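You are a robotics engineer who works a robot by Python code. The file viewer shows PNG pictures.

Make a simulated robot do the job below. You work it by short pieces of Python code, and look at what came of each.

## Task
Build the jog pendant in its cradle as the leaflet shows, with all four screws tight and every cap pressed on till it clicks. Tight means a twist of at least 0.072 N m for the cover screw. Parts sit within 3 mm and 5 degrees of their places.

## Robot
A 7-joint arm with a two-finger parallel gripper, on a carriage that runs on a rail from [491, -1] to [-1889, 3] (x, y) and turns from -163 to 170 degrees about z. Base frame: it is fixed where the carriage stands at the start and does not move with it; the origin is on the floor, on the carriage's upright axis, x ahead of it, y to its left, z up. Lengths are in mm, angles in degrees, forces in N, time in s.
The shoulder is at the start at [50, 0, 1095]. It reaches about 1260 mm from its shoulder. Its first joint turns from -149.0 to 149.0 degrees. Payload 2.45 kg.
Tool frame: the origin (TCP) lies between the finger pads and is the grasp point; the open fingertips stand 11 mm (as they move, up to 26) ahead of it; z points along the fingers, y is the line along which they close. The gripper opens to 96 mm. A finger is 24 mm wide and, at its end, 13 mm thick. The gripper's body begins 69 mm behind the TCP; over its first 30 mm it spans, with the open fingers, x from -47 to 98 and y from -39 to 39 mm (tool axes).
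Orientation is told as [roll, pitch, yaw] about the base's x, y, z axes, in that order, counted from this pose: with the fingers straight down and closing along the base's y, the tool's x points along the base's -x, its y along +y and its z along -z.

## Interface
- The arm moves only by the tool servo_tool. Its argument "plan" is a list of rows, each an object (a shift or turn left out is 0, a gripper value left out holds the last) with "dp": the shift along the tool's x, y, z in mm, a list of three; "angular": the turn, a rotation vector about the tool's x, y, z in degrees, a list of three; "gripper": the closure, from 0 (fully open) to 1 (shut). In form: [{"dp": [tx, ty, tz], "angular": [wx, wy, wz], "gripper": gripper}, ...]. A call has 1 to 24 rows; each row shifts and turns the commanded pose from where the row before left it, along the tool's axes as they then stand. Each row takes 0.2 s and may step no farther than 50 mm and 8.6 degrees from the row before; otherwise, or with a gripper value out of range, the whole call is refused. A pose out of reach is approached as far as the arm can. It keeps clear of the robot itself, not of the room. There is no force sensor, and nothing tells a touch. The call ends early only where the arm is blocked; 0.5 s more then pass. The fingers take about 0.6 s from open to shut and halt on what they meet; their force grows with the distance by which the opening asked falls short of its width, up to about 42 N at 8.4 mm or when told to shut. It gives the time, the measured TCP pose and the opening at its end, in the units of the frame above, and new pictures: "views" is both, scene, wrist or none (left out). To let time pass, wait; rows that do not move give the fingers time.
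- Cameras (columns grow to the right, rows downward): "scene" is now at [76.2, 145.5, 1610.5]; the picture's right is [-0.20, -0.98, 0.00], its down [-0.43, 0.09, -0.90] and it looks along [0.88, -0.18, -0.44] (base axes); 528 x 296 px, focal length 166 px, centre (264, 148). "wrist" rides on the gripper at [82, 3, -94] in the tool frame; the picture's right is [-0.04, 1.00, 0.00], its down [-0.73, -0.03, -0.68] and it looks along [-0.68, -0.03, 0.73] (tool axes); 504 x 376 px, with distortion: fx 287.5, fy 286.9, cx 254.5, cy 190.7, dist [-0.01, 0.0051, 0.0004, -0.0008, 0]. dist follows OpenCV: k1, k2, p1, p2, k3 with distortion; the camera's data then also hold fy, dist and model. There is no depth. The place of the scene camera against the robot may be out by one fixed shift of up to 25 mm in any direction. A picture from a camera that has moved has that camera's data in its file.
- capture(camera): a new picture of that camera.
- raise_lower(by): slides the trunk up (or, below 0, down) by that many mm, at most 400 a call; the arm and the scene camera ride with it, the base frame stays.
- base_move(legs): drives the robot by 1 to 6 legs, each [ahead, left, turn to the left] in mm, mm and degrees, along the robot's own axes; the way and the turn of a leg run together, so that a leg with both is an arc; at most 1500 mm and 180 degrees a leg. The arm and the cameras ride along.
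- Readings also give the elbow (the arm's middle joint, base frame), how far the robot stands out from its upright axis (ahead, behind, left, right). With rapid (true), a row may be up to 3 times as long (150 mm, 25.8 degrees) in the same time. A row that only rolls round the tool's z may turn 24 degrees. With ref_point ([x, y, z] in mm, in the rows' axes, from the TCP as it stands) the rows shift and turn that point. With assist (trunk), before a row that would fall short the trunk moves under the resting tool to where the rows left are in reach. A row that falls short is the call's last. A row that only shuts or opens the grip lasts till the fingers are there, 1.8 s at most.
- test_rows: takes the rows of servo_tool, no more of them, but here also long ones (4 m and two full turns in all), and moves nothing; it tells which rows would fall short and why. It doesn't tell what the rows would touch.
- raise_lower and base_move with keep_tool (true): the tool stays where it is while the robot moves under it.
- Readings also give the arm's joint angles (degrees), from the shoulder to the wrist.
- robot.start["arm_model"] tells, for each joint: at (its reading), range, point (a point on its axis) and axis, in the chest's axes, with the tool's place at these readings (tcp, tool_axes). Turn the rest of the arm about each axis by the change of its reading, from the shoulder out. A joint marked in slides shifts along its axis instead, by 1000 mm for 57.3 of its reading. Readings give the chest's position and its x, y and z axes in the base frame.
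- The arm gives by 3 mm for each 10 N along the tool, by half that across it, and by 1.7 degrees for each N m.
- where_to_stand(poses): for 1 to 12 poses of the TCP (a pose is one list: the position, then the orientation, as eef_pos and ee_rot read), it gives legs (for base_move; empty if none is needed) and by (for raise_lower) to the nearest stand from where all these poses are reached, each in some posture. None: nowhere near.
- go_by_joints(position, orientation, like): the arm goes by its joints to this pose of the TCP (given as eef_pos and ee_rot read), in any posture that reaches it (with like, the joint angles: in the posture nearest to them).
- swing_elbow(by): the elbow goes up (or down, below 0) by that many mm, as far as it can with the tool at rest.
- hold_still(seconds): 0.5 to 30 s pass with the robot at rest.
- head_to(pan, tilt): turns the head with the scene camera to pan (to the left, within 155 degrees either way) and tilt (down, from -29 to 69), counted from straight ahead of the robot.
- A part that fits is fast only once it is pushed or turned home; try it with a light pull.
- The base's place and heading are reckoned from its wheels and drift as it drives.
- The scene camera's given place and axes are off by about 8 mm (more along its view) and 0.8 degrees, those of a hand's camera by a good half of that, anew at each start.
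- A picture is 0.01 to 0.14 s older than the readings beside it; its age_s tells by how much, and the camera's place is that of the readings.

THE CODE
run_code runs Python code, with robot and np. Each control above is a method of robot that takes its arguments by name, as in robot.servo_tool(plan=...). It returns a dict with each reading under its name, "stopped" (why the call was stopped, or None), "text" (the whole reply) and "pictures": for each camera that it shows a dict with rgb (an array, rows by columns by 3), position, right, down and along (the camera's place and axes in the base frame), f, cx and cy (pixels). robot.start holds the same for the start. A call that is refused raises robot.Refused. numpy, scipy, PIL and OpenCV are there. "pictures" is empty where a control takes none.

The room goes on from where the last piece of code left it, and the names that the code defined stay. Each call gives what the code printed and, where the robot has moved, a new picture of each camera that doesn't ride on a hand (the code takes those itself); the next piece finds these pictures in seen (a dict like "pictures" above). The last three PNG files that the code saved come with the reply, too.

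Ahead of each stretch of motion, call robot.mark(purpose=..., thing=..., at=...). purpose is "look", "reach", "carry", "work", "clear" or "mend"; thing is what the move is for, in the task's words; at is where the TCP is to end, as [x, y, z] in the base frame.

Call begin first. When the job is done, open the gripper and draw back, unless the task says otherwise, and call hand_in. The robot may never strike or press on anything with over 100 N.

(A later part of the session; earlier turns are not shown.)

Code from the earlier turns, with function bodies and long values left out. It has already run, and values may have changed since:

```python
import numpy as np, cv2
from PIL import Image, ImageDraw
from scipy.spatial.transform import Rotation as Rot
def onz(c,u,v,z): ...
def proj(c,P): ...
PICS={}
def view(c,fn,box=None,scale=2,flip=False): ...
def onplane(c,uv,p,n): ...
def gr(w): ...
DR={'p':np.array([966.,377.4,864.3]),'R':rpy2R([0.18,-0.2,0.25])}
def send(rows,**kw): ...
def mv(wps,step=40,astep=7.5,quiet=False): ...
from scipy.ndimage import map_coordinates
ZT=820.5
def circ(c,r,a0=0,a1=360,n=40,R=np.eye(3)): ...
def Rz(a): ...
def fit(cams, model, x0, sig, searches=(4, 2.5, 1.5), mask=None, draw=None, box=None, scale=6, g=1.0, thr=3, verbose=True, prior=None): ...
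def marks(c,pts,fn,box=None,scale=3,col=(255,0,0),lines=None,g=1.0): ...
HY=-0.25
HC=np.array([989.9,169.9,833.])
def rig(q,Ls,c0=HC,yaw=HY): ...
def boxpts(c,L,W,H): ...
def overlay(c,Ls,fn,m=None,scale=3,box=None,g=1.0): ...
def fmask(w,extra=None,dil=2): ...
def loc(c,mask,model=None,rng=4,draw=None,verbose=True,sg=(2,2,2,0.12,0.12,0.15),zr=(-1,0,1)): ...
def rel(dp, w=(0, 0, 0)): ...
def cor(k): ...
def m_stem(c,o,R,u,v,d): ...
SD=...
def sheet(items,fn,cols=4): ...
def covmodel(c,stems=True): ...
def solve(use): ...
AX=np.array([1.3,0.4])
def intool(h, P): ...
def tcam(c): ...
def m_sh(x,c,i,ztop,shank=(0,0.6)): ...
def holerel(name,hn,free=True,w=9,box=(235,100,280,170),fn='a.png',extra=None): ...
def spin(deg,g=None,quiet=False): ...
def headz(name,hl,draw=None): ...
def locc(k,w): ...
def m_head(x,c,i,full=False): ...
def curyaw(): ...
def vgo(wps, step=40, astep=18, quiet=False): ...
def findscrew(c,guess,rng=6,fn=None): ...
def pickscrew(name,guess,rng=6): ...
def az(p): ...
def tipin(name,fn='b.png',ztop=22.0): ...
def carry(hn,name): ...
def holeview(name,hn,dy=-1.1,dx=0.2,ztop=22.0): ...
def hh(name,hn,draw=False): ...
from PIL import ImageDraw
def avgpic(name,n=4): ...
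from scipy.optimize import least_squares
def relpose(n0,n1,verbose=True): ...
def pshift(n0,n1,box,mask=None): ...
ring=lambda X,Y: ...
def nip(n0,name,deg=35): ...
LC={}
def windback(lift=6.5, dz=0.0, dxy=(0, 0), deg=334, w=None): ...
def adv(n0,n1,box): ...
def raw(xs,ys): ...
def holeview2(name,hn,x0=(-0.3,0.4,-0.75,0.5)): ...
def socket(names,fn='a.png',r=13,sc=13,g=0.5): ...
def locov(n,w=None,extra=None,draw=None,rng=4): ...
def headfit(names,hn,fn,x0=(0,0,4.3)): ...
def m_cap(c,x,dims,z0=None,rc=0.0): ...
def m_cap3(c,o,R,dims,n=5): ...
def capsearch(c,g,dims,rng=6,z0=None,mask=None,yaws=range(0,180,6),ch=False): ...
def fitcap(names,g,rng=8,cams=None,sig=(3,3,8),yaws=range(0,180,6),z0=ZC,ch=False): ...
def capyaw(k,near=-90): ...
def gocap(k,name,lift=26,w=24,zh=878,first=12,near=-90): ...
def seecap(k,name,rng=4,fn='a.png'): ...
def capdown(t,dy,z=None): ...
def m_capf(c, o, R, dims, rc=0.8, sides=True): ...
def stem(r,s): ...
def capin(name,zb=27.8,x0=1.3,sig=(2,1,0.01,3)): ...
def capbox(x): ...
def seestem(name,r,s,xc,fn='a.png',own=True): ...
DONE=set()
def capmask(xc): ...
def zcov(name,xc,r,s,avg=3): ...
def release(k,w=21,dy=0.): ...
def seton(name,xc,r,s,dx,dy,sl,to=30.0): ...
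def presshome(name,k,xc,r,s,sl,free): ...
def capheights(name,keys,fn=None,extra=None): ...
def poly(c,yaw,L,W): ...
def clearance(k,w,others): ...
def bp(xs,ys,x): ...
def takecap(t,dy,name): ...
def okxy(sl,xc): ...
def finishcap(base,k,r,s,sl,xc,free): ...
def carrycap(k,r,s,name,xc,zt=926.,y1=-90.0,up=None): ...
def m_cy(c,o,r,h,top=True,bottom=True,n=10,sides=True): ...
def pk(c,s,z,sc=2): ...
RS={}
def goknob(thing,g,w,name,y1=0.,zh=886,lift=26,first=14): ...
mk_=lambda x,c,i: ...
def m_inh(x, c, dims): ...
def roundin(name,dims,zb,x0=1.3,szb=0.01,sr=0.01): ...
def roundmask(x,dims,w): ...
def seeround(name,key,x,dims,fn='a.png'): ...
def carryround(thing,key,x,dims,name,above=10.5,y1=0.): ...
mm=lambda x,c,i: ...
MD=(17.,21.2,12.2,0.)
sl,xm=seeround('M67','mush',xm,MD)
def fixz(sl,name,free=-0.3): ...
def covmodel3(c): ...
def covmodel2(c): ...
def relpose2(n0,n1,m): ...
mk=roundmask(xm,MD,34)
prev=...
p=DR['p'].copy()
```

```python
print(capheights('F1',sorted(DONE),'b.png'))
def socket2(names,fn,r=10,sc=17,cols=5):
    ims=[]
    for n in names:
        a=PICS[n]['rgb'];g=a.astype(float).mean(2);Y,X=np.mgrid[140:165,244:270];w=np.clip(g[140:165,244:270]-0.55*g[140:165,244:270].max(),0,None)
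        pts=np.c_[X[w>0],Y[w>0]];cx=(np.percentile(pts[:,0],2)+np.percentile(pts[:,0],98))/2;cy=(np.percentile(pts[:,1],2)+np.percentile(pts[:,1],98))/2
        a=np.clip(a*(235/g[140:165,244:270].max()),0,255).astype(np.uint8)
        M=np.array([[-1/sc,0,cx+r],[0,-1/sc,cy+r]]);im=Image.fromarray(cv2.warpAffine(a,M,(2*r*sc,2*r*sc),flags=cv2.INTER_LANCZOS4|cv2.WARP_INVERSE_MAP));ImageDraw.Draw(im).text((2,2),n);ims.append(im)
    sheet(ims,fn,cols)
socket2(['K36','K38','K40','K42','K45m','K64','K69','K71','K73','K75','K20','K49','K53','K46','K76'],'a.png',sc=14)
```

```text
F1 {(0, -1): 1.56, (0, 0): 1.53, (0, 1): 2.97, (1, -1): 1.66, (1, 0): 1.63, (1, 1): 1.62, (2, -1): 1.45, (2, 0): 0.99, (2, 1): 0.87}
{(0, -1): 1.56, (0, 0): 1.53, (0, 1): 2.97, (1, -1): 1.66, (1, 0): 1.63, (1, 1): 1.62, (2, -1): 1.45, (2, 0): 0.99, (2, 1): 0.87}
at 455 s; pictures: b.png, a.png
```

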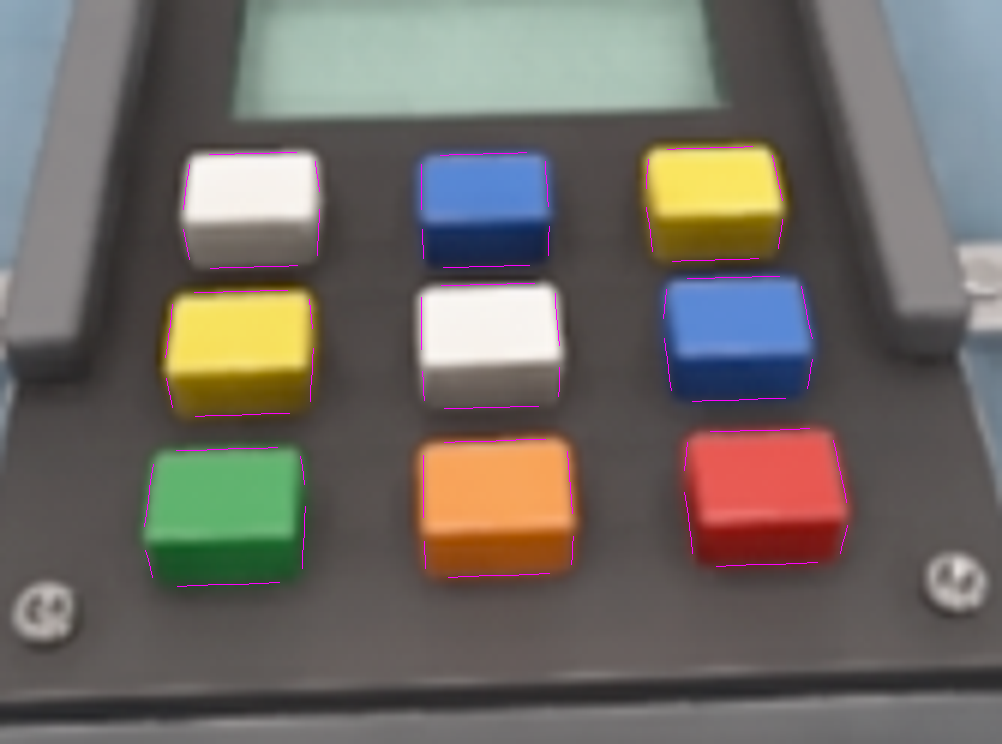

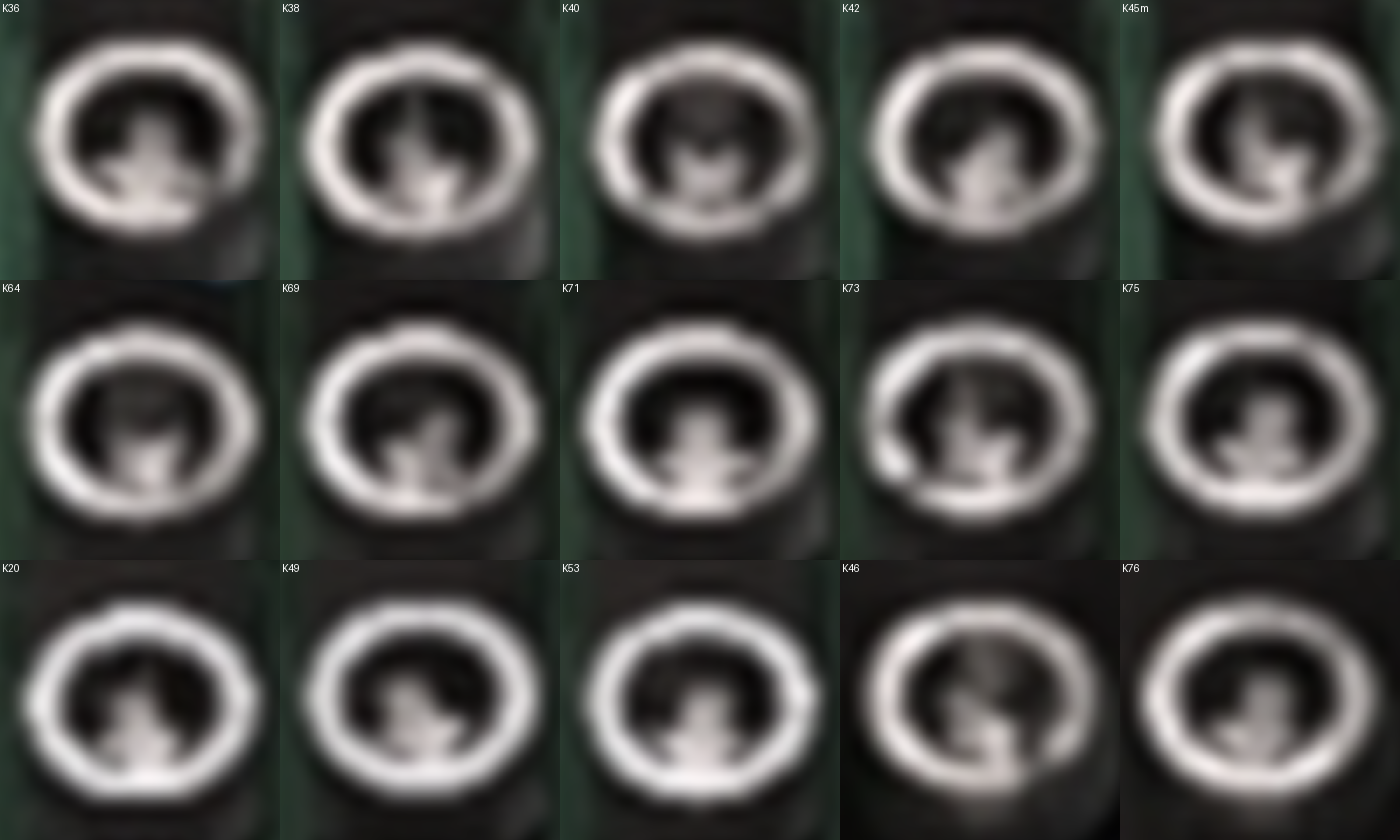

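```python
def capfit3(n,r,s,h=None,dims=(20.9,15.9,11.0),sig=(2,0.01,0.01)):
    h=h or LC[n];S=stem(r,s);c=cor(n);mk=fmask(c['op'],None,0)
    m=lambda x,c,i:m_cap3(c,S+[x[1],x[2],x[0]],Rz(90+HY),dims)
    return m
ims=[]
for n in ['M7b','M7d','M8','M9','M15p','M15q','M16']:
    if n not in LC: continue
    h=LC[n];k=(0,1) if n in('M7b','M7d','M8','M9') else (0,0);S=stem(*k);u,v=proj(h,S+[0,0,6])[0]
    Ls=[proj(h,l) for l in m_cap3(h,S+[0,0,1.2],Rz(90),(20.9,15.9,11.0))]
    im=marks(h,[],'/tmp/t.png',(int(u-28),int(v-75),int(u+28),int(v+40)),5,g=0.6,lines=Ls+[proj(h,l) for l in m_stem(h,stem(k[0],k[1]-1),Rz(HY),0,0,SD[3:7])]);ImageDraw.Draw(im).text((2,2),n);ims.append(im)
sheet(ims,'a.png',4)
marks(LC['F1'],[],'b.png',(200,140,320,235),11,g=0.7)
```

```text
at 455 s; pictures: a.png, b.png
```

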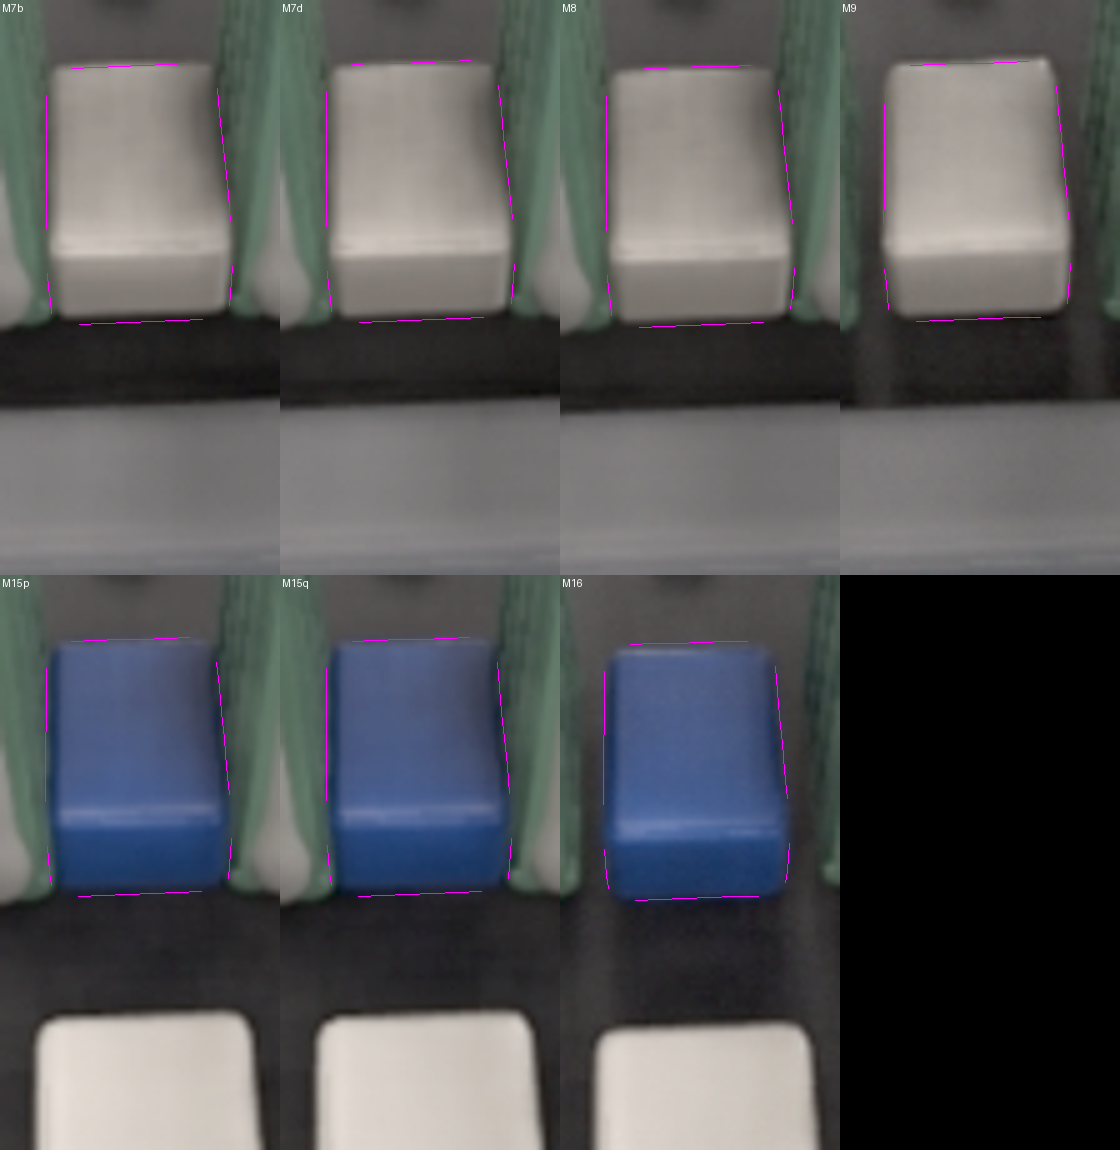

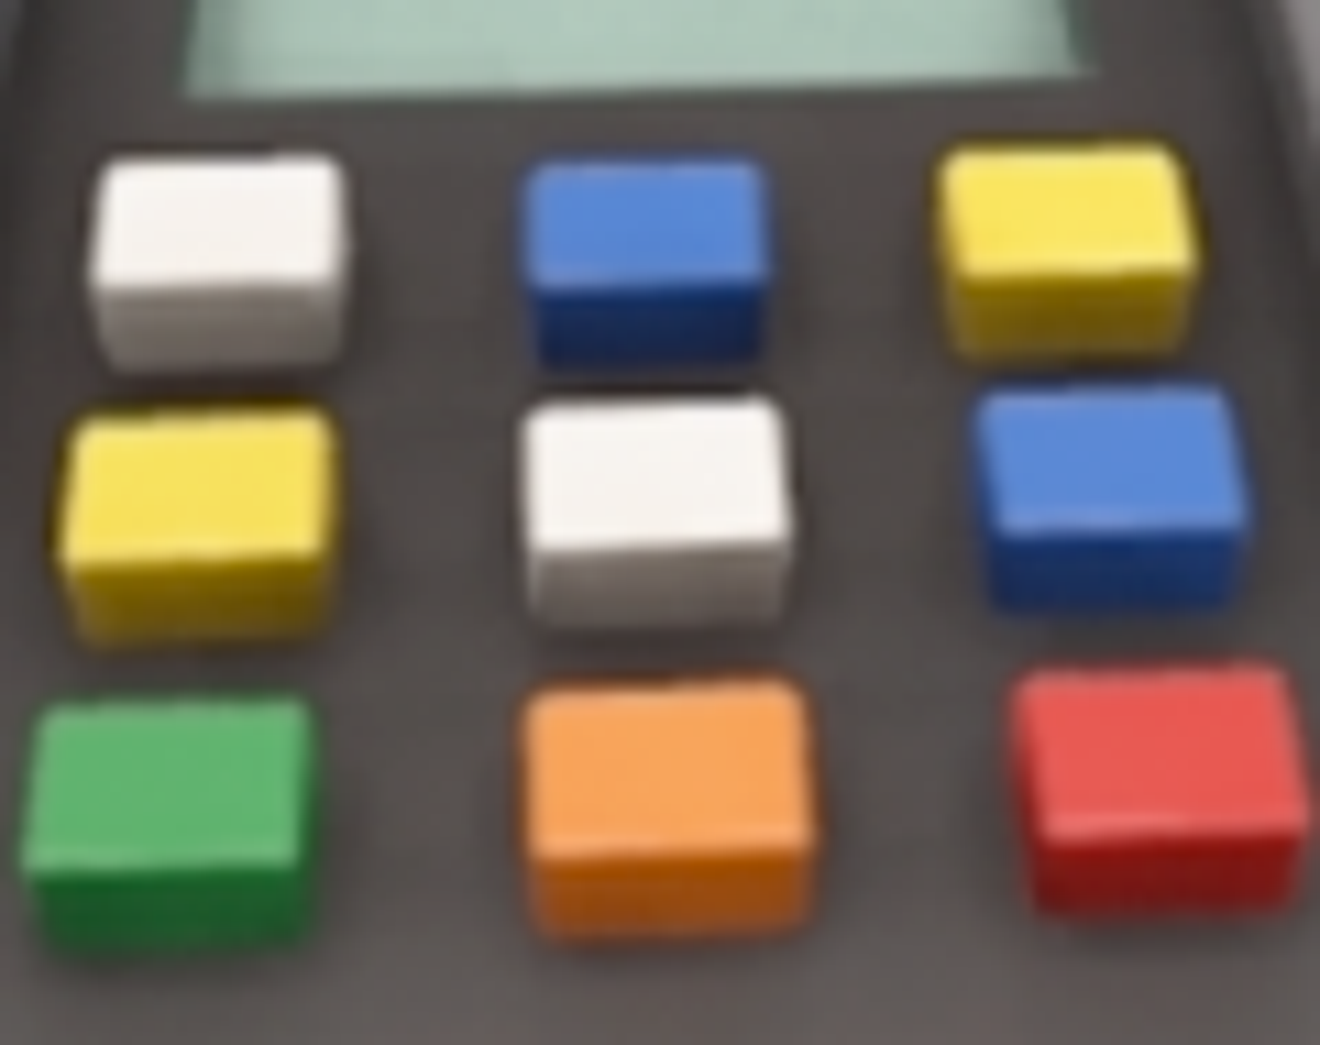

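```python
def recess(n,ref):
    g=cv2.GaussianBlur(np.sqrt(PICS[n]['rgb'].astype(np.float32).mean(2)),(0,0),0.5);g0=cv2.GaussianBlur(np.sqrt(PICS[ref]['rgb'].astype(np.float32).mean(2)),(0,0),0.5)
    t=tcam(PICS[ref]);x=fit([t],lambda x,c,i:[circ([1.2,x[1],x[0]],3.9,0,360,24)],[21.5,0.1],[2,1],searches=(2,1.5,1),verbose=False)
    t=tcam(PICS[n]);x=fit([t],lambda x,c,i:[circ([1.2,x[1],x[0]],3.9,100,260,12),circ([1.2,x[1],x[0]],3.9,-50,50,10)],x,[2,1],searches=(2,1.5,1),verbose=False)
    P=np.array([[1.2+a,x[1]+b,x[0]] for a in np.arange(-2.4,2.41,0.3) for b in np.arange(-2.4,2.41,0.3) if np.hypot(a,b)<2.3]);q=proj(t,P)
    v=map_coordinates(g,[q[:,1],q[:,0]],order=3);v=v-v.mean();return v/np.linalg.norm(v)
def phase(seq,last):
    V=np.array([recess(n,seq[0]) for n in seq]);v=recess(last,seq[0]);ph=np.array([(-26*i)%90 for i in range(len(seq))],float)
    from scipy.interpolate import CubicSpline
    o=np.argsort(ph);cs=CubicSpline(np.r_[ph[o],ph[o][0]+90],np.vstack([V[o],V[o][:1]]),bc_type='periodic')
    A=np.arange(0,90,2.);s=np.array([cs(a)@v/np.linalg.norm(cs(a)) for a in A]);full=(-26*len(seq))%90
    print(last,'best phase',A[s.argmax()],'corr',s.max().round(3),'| full stroke would give',full,'corr',np.interp(full,A,s).round(3),'| corr with earlier',(V@v).round(3),ph)
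phase(['K36','K38','K40','K42'],'K45m');phase(['K36','K38','K40','K42'],'K45');phase(['K64','K69','K71','K73'],'K75')
```

```text
K45m best phase 60.0 corr 0.981 | full stroke would give 76 corr 0.941 | corr with earlier [0.86 0.98 0.9  0.84] [ 0. 64. 38. 12.]
K45 best phase 60.0 corr 0.98 | full stroke would give 76 corr 0.941 | corr with earlier [0.86 0.98 0.9  0.84] [ 0. 64. 38. 12.]
K75 best phase 48.0 corr 0.968 | full stroke would give 76 corr 0.877 | corr with earlier [0.82 0.93 0.95 0.83] [ 0. 64. 38. 12.]
at 455 s; pictures: none, as the robot has not moved
```

```python
S=stem(0,1);tgt=np.array([S[0]+2.0,S[1]-2.0,915.])
robot.mark(purpose='mend',thing='white cap',at=[float(tgt[0]),float(tgt[1]),910.])
vgo([(tgt+[-30,-9,32],None,0,30),(tgt+[0,0,9],None,0,20),(tgt,None,0,5)])
def seepress(name,fn=None):
    avgpic(name,4);c=cor(name);h=loc(c,fmask(0.5),model=covmodel2,verbose=False,sg=(3,3,3,.12,.12,.15),zr=(-2,-1,0,1,2));LC[name]=h
    print(name,'cmd z %.1f'%c['cp'][2],'stem foot',intool(h,S),'T*-cmd',h['T']-c['cp'],'open',c['op'])
    if fn: overlay(h,rig(np.zeros(6),covmodel2(h)),fn,None)
seepress('N1','a.png')
```

```text
t 456.6 T [963.02 209.14 917.03] [-0.16 -0.01 -0.07] open 0.0 | T-cmd [-1.1   3.07  2.03] [-0.16 -0.01 -0.07] j [-19.8, 93.5, 4.5, 4.5, -0.1, -93.6, 19.9]
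N1 cmd z 915.0 stem foot [ 1.93 -0.63 46.73] T*-cmd [0.52 2.78 2.05] open 0.0
at 457 s; pictures: scene, a.png
```

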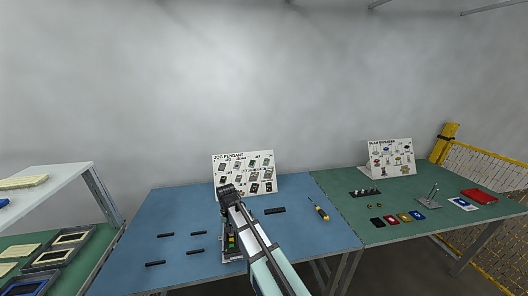

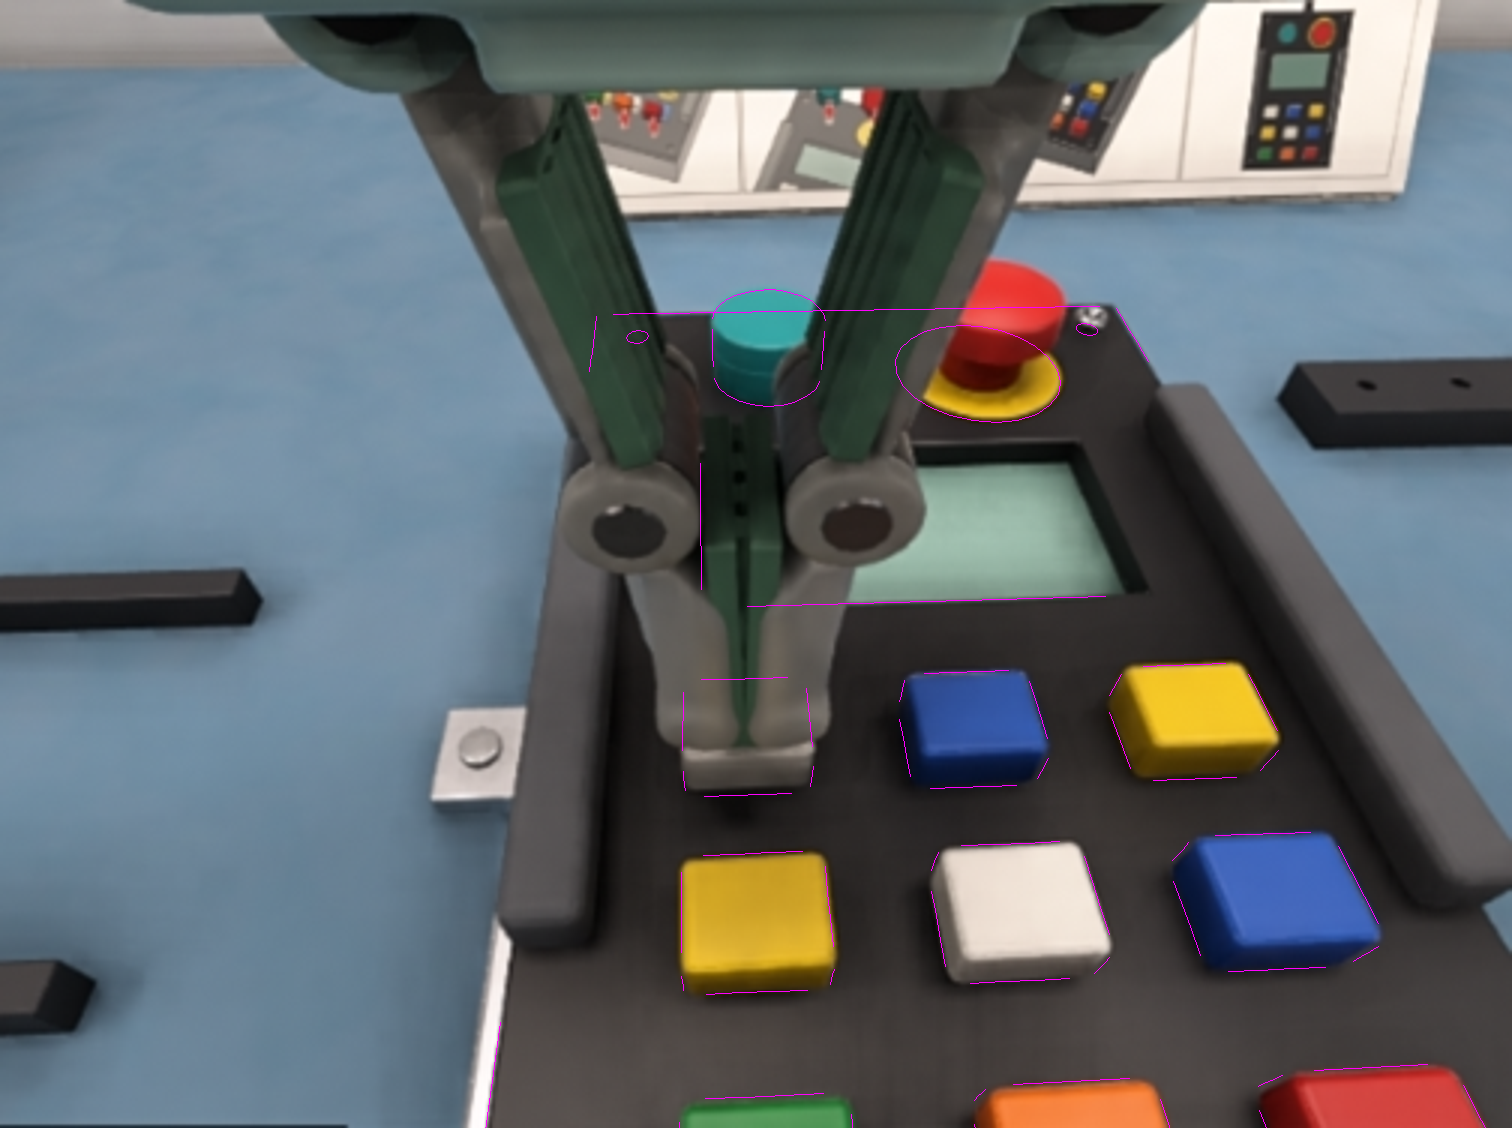

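```python
mk=fmask(0.5,[boxpts([2,0,42],22,26,16)]);prev='N1'
for i,(dx,dy,dz) in enumerate(((0.4,-0.8,7.5),(0,0,3.),(0,0,3.),(0,0,3.))):
    p,R=rel([dx,dy,dz]);mv([(p,R,None,3.8)],quiet=True);n='N2'+'abcd'[i];seepress(n);relpose2(prev,n,mk);prev=n
ims=[]
for n in ['N1','N2a','N2b','N2c','N2d']:
    h=LC[n];u,v=proj(h,S)[0];im=marks(h,[],'/tmp/t.png',(int(u-30),int(v-75),int(u+30),int(v+25)),4.5,g=0.6,lines=[proj(h,l) for k in[(0,1),(1,1)] for l in m_cap3(h,stem(*k)+[0,0,1.2],Rz(90),(20.9,15.9,11.0))]);ImageDraw.Draw(im).text((2,2),n);ims.append(im)
sheet(ims,'a.png',5)
```

```text
N2a cmd z 907.5 stem foot [ 1.35  0.34 38.86] T*-cmd [0.31 2.54 1.72] open 0.0
N1 -> N2a shift [ 0.7  -1.07  8.31] turn [-0.13 -0.2   0.02]
N2b cmd z 904.5 stem foot [ 1.28  0.38 38.32] T*-cmd [0.22 2.47 4.19] open 0.0
N2a -> N2b shift [ 0.15 -0.08  0.55] turn [-0.04 -0.09 -0.  ]
N2c cmd z 901.5 stem foot [ 0.99  0.39 37.67] T*-cmd [-0.12  2.52  6.54] open 0.0
N2b -> N2c shift [ 0.11 -0.05  0.58] turn [ 0.01  0.02 -0.  ]
N2d cmd z 898.5 stem foot [ 0.93  0.4  37.69] T*-cmd [-0.23  2.47  9.56] open 0.0
N2c -> N2d shift [ 0.   -0.    0.06] turn [-0.03 -0.07 -0.  ]
at 459 s; pictures: scene, a.png
```

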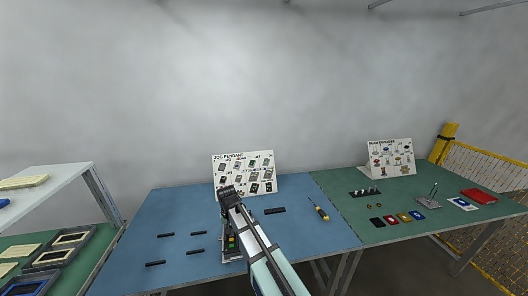

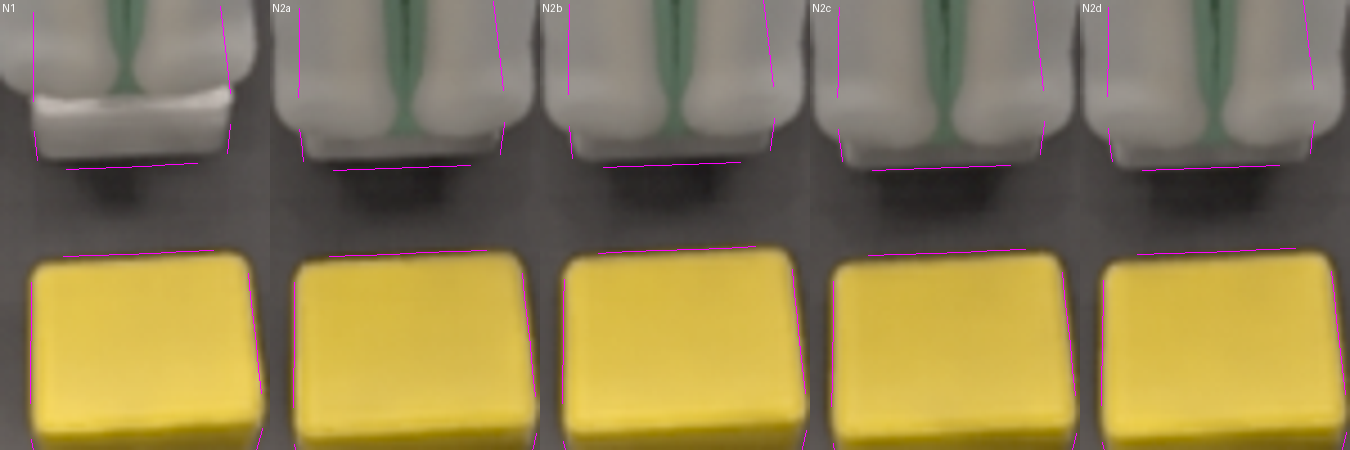

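```python
p,R=rel([0,0,2.5]);mv([(p,R,None)],quiet=True);seepress('N2e');relpose2('N2d','N2e',mk)
robot.mark(purpose='clear',thing='white cap',at=[830.,168.,985.])
p=DR['p'].copy();vgo([(p+[0,0,12],None,None,6),(p+[0,0,32],None,None,20)])
seepress('N3');h=LC['N3']
marks(h,[],'a.png',(120,30,310,170),7,g=0.6,lines=[proj(h,l) for k in sorted(DONE) for l in m_cap3(h,stem(*k)+[0,0,1.2],Rz(90),(20.9,15.9,11.0))]);capheights('N3',sorted(DONE))
```

```text
N2e cmd z 896.0 stem foot [ 1.    0.37 37.45] T*-cmd [-0.18  2.51 11.83] open 0.0
N2d -> N2e shift [ 0.01 -0.03  0.15] turn [-0.07 -0.   -0.02]
t 460.2 T [963.66 207.29 930.28] [-0.16  0.02 -0.25] open 0.0 | T-cmd [-0.06  2.03  2.28] [-0.16  0.02 -0.25] j [-19.7, 94.8, 4.5, 4.5, -0.1, -94.7, 19.8]
N3 cmd z 928.0 stem foot [ 1.17  0.56 58.43] T*-cmd [0.14 2.47 0.7 ] open 0.0
N3 {(0, -1): 1.38, (0, 0): 1.35, (0, 1): 1.46, (1, -1): 1.08, (1, 0): 0.81, (1, 1): 0.55}
at 460 s; pictures: scene, a.png
```

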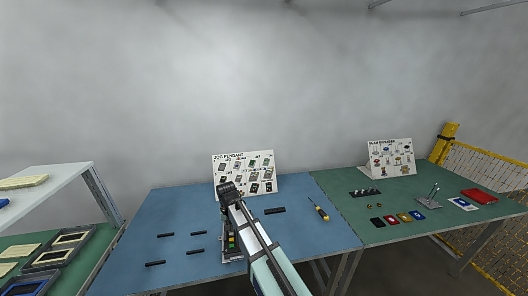

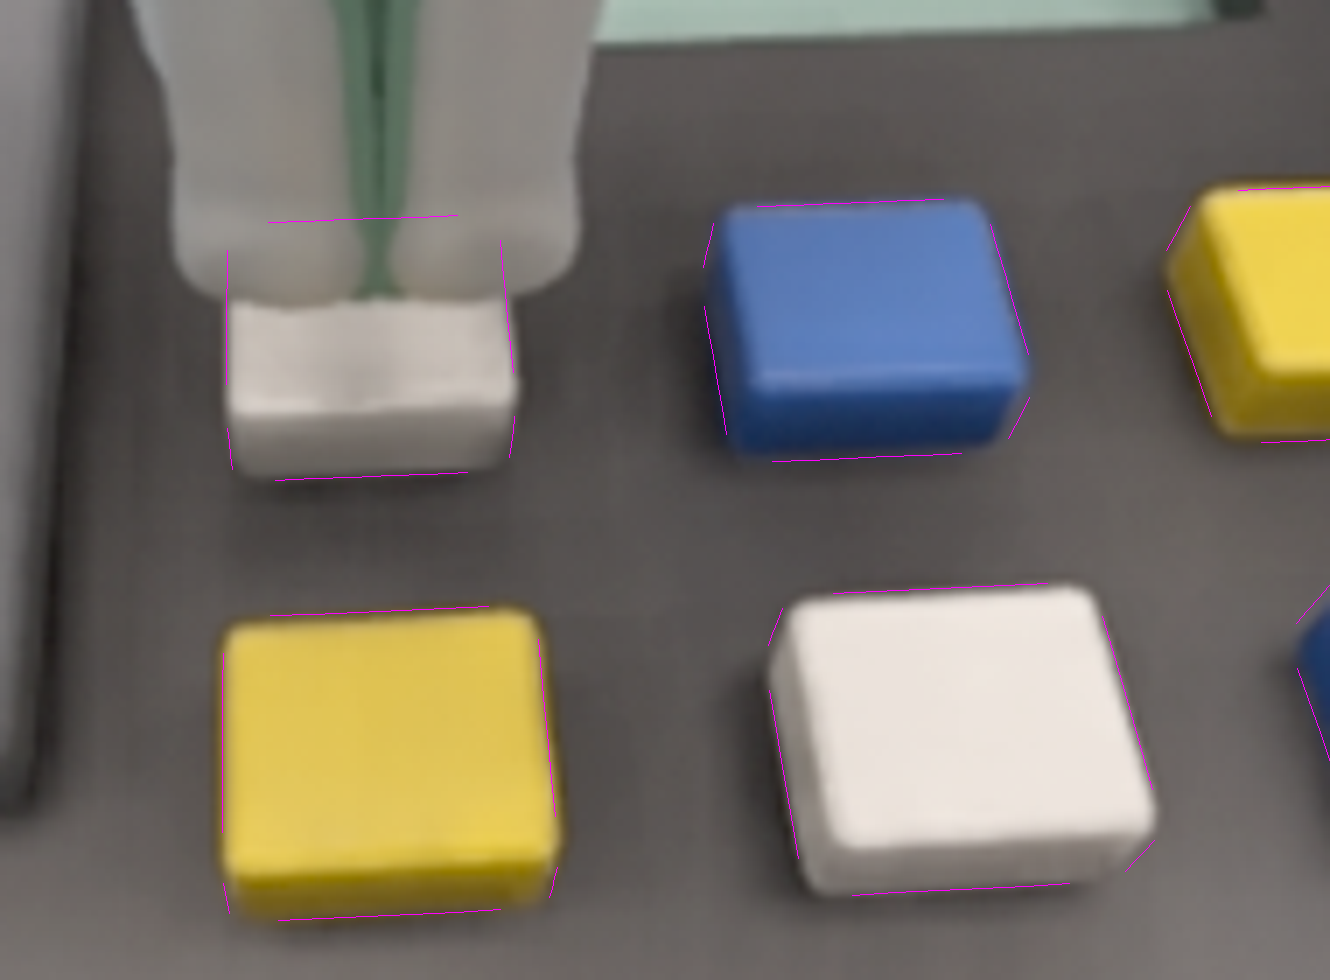

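```python
def toppress(thing,key,top,base,lift=None):
    global S
    S=np.r_[RS[key][:2],871.];tgt=np.array([S[0]+1.9,S[1]-2.4,895.+top+3.5])
    robot.mark(purpose='work',thing=thing,at=[float(tgt[0]),float(tgt[1]),float(tgt[2]-4)])
    p=DR['p'].copy();W=[]
    if lift: W=[(p+[0,0,12],None,None,6),(p+[0,-6,lift],None,None,20)]
    vgo(W+[(tgt+[0,0,9],None,None,30),(tgt,None,None,5)]);seepress(base)
    mk=fmask(0.5,[boxpts([1.3,0,50],36,36,26)]);prev=base;sl=intool(LC[base],S);e=np.clip(sl[:2]-AX[:2],-2,2)*0.7
    for i,(dx,dy,dz) in enumerate(((*e,4.5),(0,0,3.),(0,0,3.),(0,0,3.5))):
        p,R=rel([dx,dy,dz]);mv([(p,R,None,3.8)],quiet=True);n=base+'abcd'[i];seepress(n);relpose2(prev,n,mk);prev=n
    ims=[]
    for n in [base]+[base+k for k in 'abcd']:
        h=LC[n];u,v=proj(h,S)[0];im=marks(h,[],'/tmp/t.png',(int(u-48),int(v-50),int(u+48),int(v+45)),3,g=0.6,lines=[proj(h,circ(S,14 if key=='teal' else 11))]);ImageDraw.Draw(im).text((2,2),n);ims.append(im)
    sheet(ims,'a.png',5)
toppress('teal knob','teal',16.5,'N4')
```

```text
t 461.7 T [1075.26  197.52  916.67] [ 0.03  0.02 -0.16] open 0.0 | T-cmd [-0.04  2.39  1.67] [ 0.03  0.02 -0.16] j [-15.9, 93.0, 7.5, 7.5, -0.1, -93.0, 16.0]
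N4 cmd z 915.0 stem foot [ 1.31  0.84 46.45] T*-cmd [-0.2   1.57  1.78] open 0.0
N4a cmd z 910.5 stem foot [ 0.9   0.54 42.96] T*-cmd [-0.65  1.65  2.81] open 0.0
N4 -> N4a shift [0.48 0.26 3.48] turn [ 0.04 -0.04  0.01]
N4b cmd z 907.5 stem foot [ 0.91  0.53 42.91] T*-cmd [-0.68  1.67  5.76] open 0.0
N4a -> N4b shift [0.02 0.02 0.03] turn [ 0.05 -0.05  0.01]
N4c cmd z 904.5 stem foot [ 0.88  0.63 43.01] T*-cmd [-0.77  1.46  8.86] open 0.0
N4b -> N4c shift [ 0.01 -0.04  0.09] turn [-0.07 -0.12 -0.01]
N4d cmd z 901.0 stem foot [ 0.94  0.56 42.91] T*-cmd [-0.76  1.55 12.26] open 0.0
N4c -> N4d shift [ 0.02  0.01 -0.03] turn [-0.06 -0.03 -0.01]
at 464 s; pictures: scene, a.png
```

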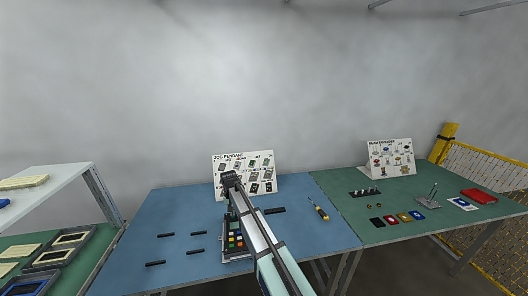

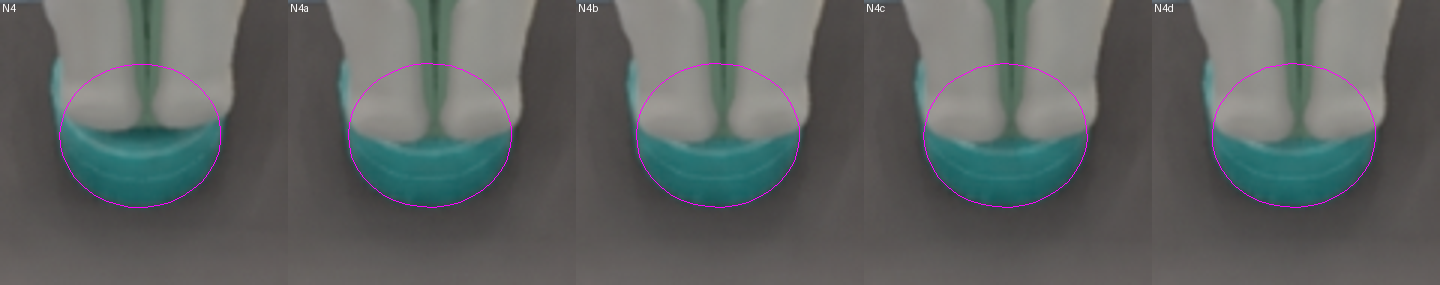

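```python
toppress('red mushroom cap','mush',23.5,'N5',lift=28)
```

```text
t 465.3 T [1075.25  141.28  923.15] [-0.12 -0.1  -0.1 ] open 0.0 | T-cmd [0.32 1.91 1.15] [-0.12 -0.1  -0.1 ] j [-11.6, 93.7, 7.1, 7.1, -0.1, -93.7, 11.7]
N5 cmd z 922.0 stem foot [ 0.74  0.42 53.01] T*-cmd [-0.85  2.01  1.31] open 0.0
N5a cmd z 917.5 stem foot [ 0.76  0.15 51.74] T*-cmd [-1.21  2.2   4.54] open 0.0
N5 -> N5a shift [-0.08  0.26  1.17] turn [ 0.03 -0.06  0.01]
N5b cmd z 914.5 stem foot [ 0.76  0.17 51.79] T*-cmd [-1.31  2.14  7.59] open 0.0
N5a -> N5b shift [ 0.01 -0.    0.06] turn [-0.04 -0.12  0.  ]
N5c cmd z 911.5 stem foot [ 0.86  0.18 51.72] T*-cmd [-1.35  2.17 10.53] open 0.0
N5b -> N5c shift [ 0.02 -0.02  0.03] turn [-0.02 -0.09 -0.  ]
N5d cmd z 908.0 stem foot [ 0.93  0.18 51.67] T*-cmd [-1.34  2.16 13.98] open 0.0
N5c -> N5d shift [-0.02 -0.    0.06] turn [-0.01 -0.05  0.01]
at 467 s; pictures: scene, a.png
```

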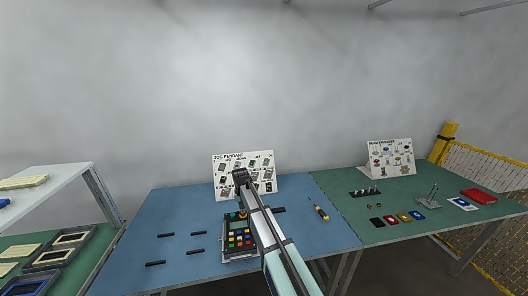

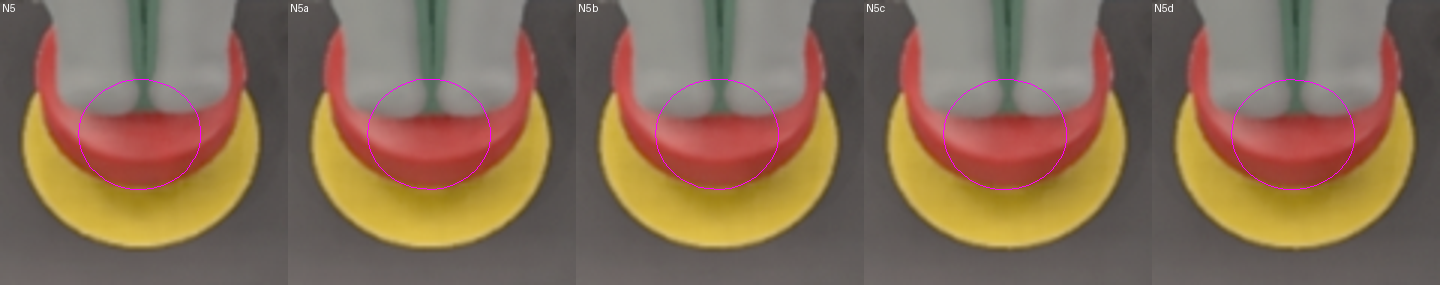

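```python
robot.mark(purpose='clear',thing='red mushroom cap',at=[830.,168.,985.])
p=DR['p'].copy()
vgo([(p+[0,0,14],None,None,7),(p+[0,0,34],None,None,20),(p+[-35,4,62],None,96,30),([830,168,985],None,96,40)])
avgpic('F2',6);view(PICS['F2'],'a.png',scale=3,flip=True);capheights('F2',sorted(DONE),'b.png')
print(relpose2('F1','F2',fmask(95)))
```

```text
t 470.1 T [827.88 171.36 984.76] [-0.05 -0.25 -0.31] open 96.1 | T-cmd [-2.12  3.36 -0.24] [-0.05 -0.25 -0.31] j [-21.2, 102.5, 0.8, 0.8, -0.2, -102.3, 21.3]
F2 {(0, -1): 1.29, (0, 0): 1.48, (0, 1): 1.32, (1, -1): 1.41, (1, 0): 1.6, (1, 1): 1.55, (2, -1): 1.29, (2, 0): 1.09, (2, 1): 1.06}
F1 -> F2 shift [1.52 0.83 1.98] turn [0.1  0.08 0.08]
[1.52 0.83 1.98 0.1  0.08 0.08]
at 470 s; pictures: scene, a.png, b.png
```

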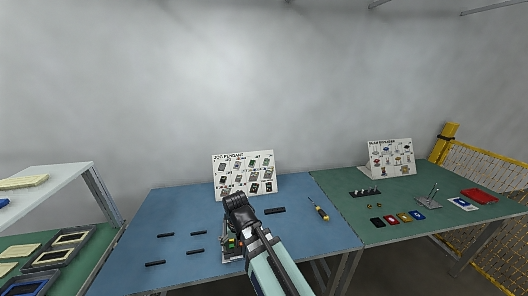

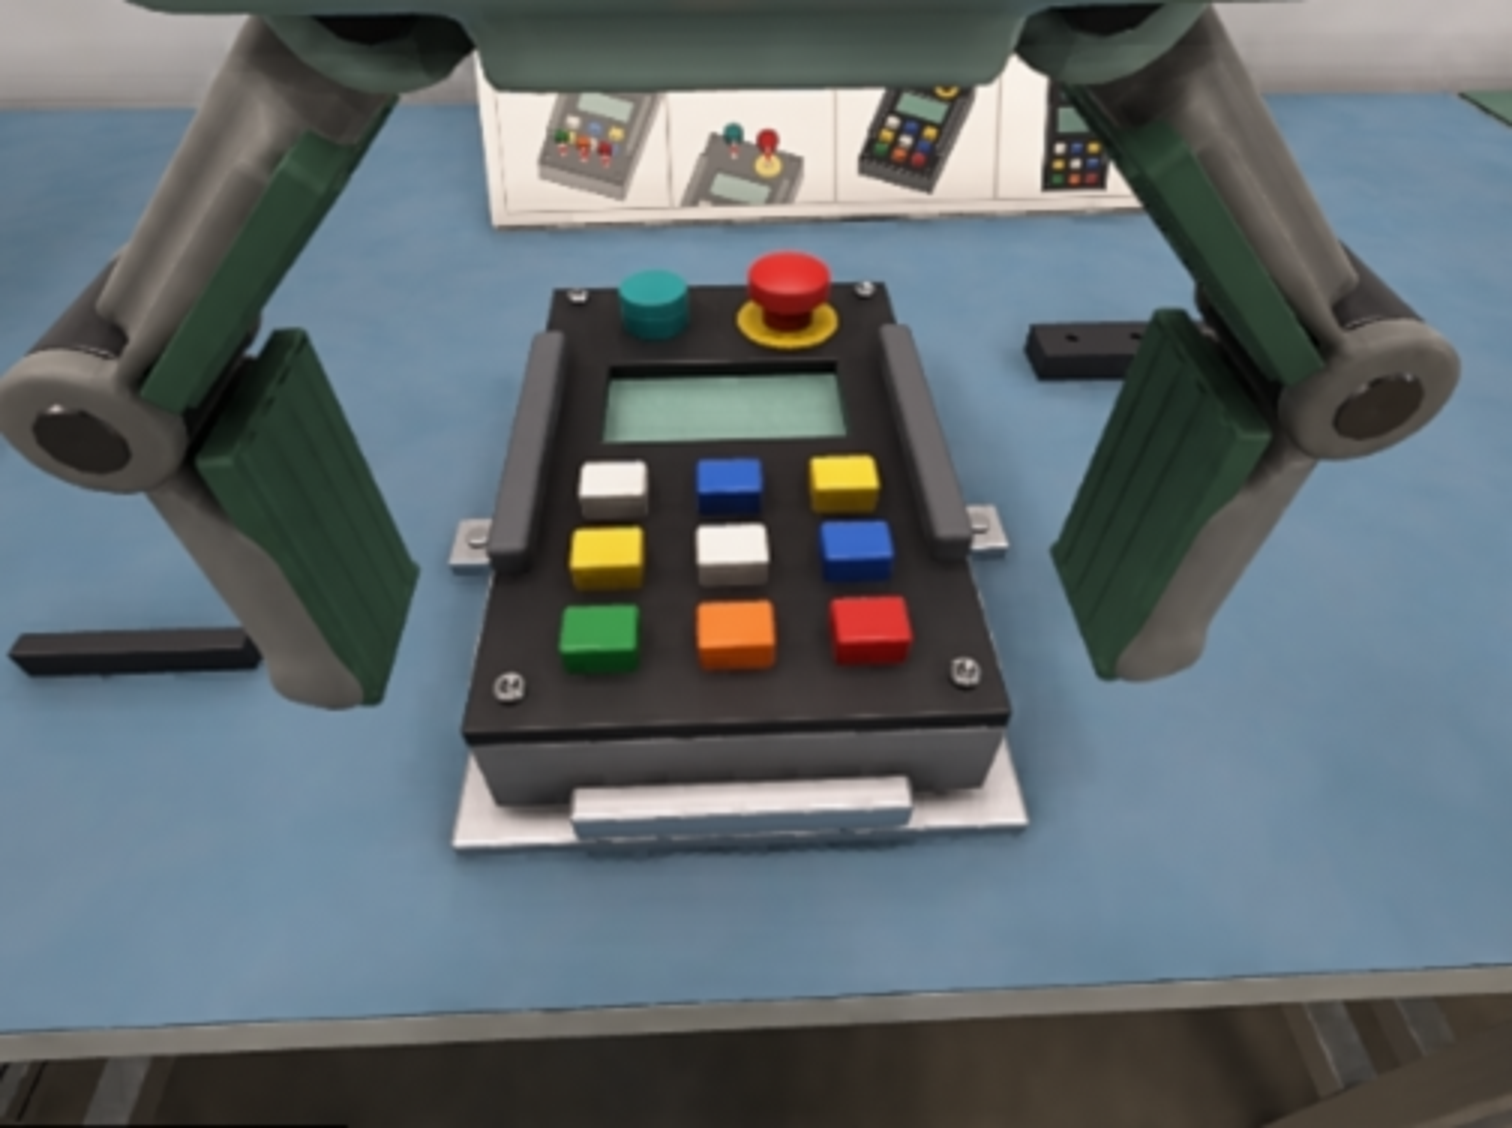

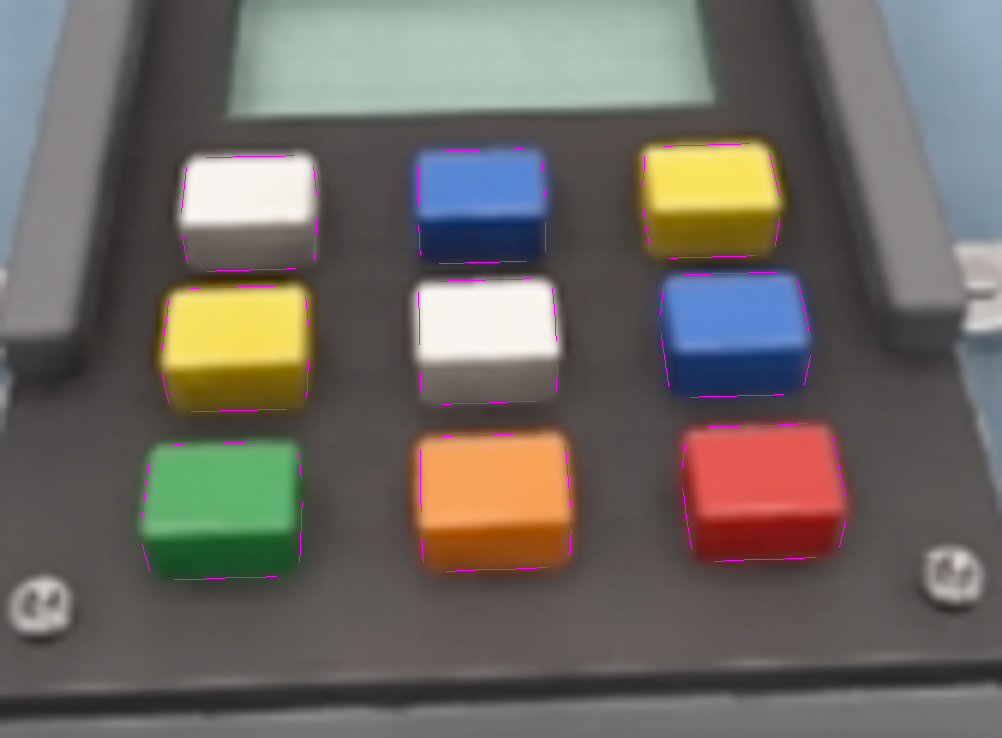

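Request:
hand_in()

```text
Handed in.
```

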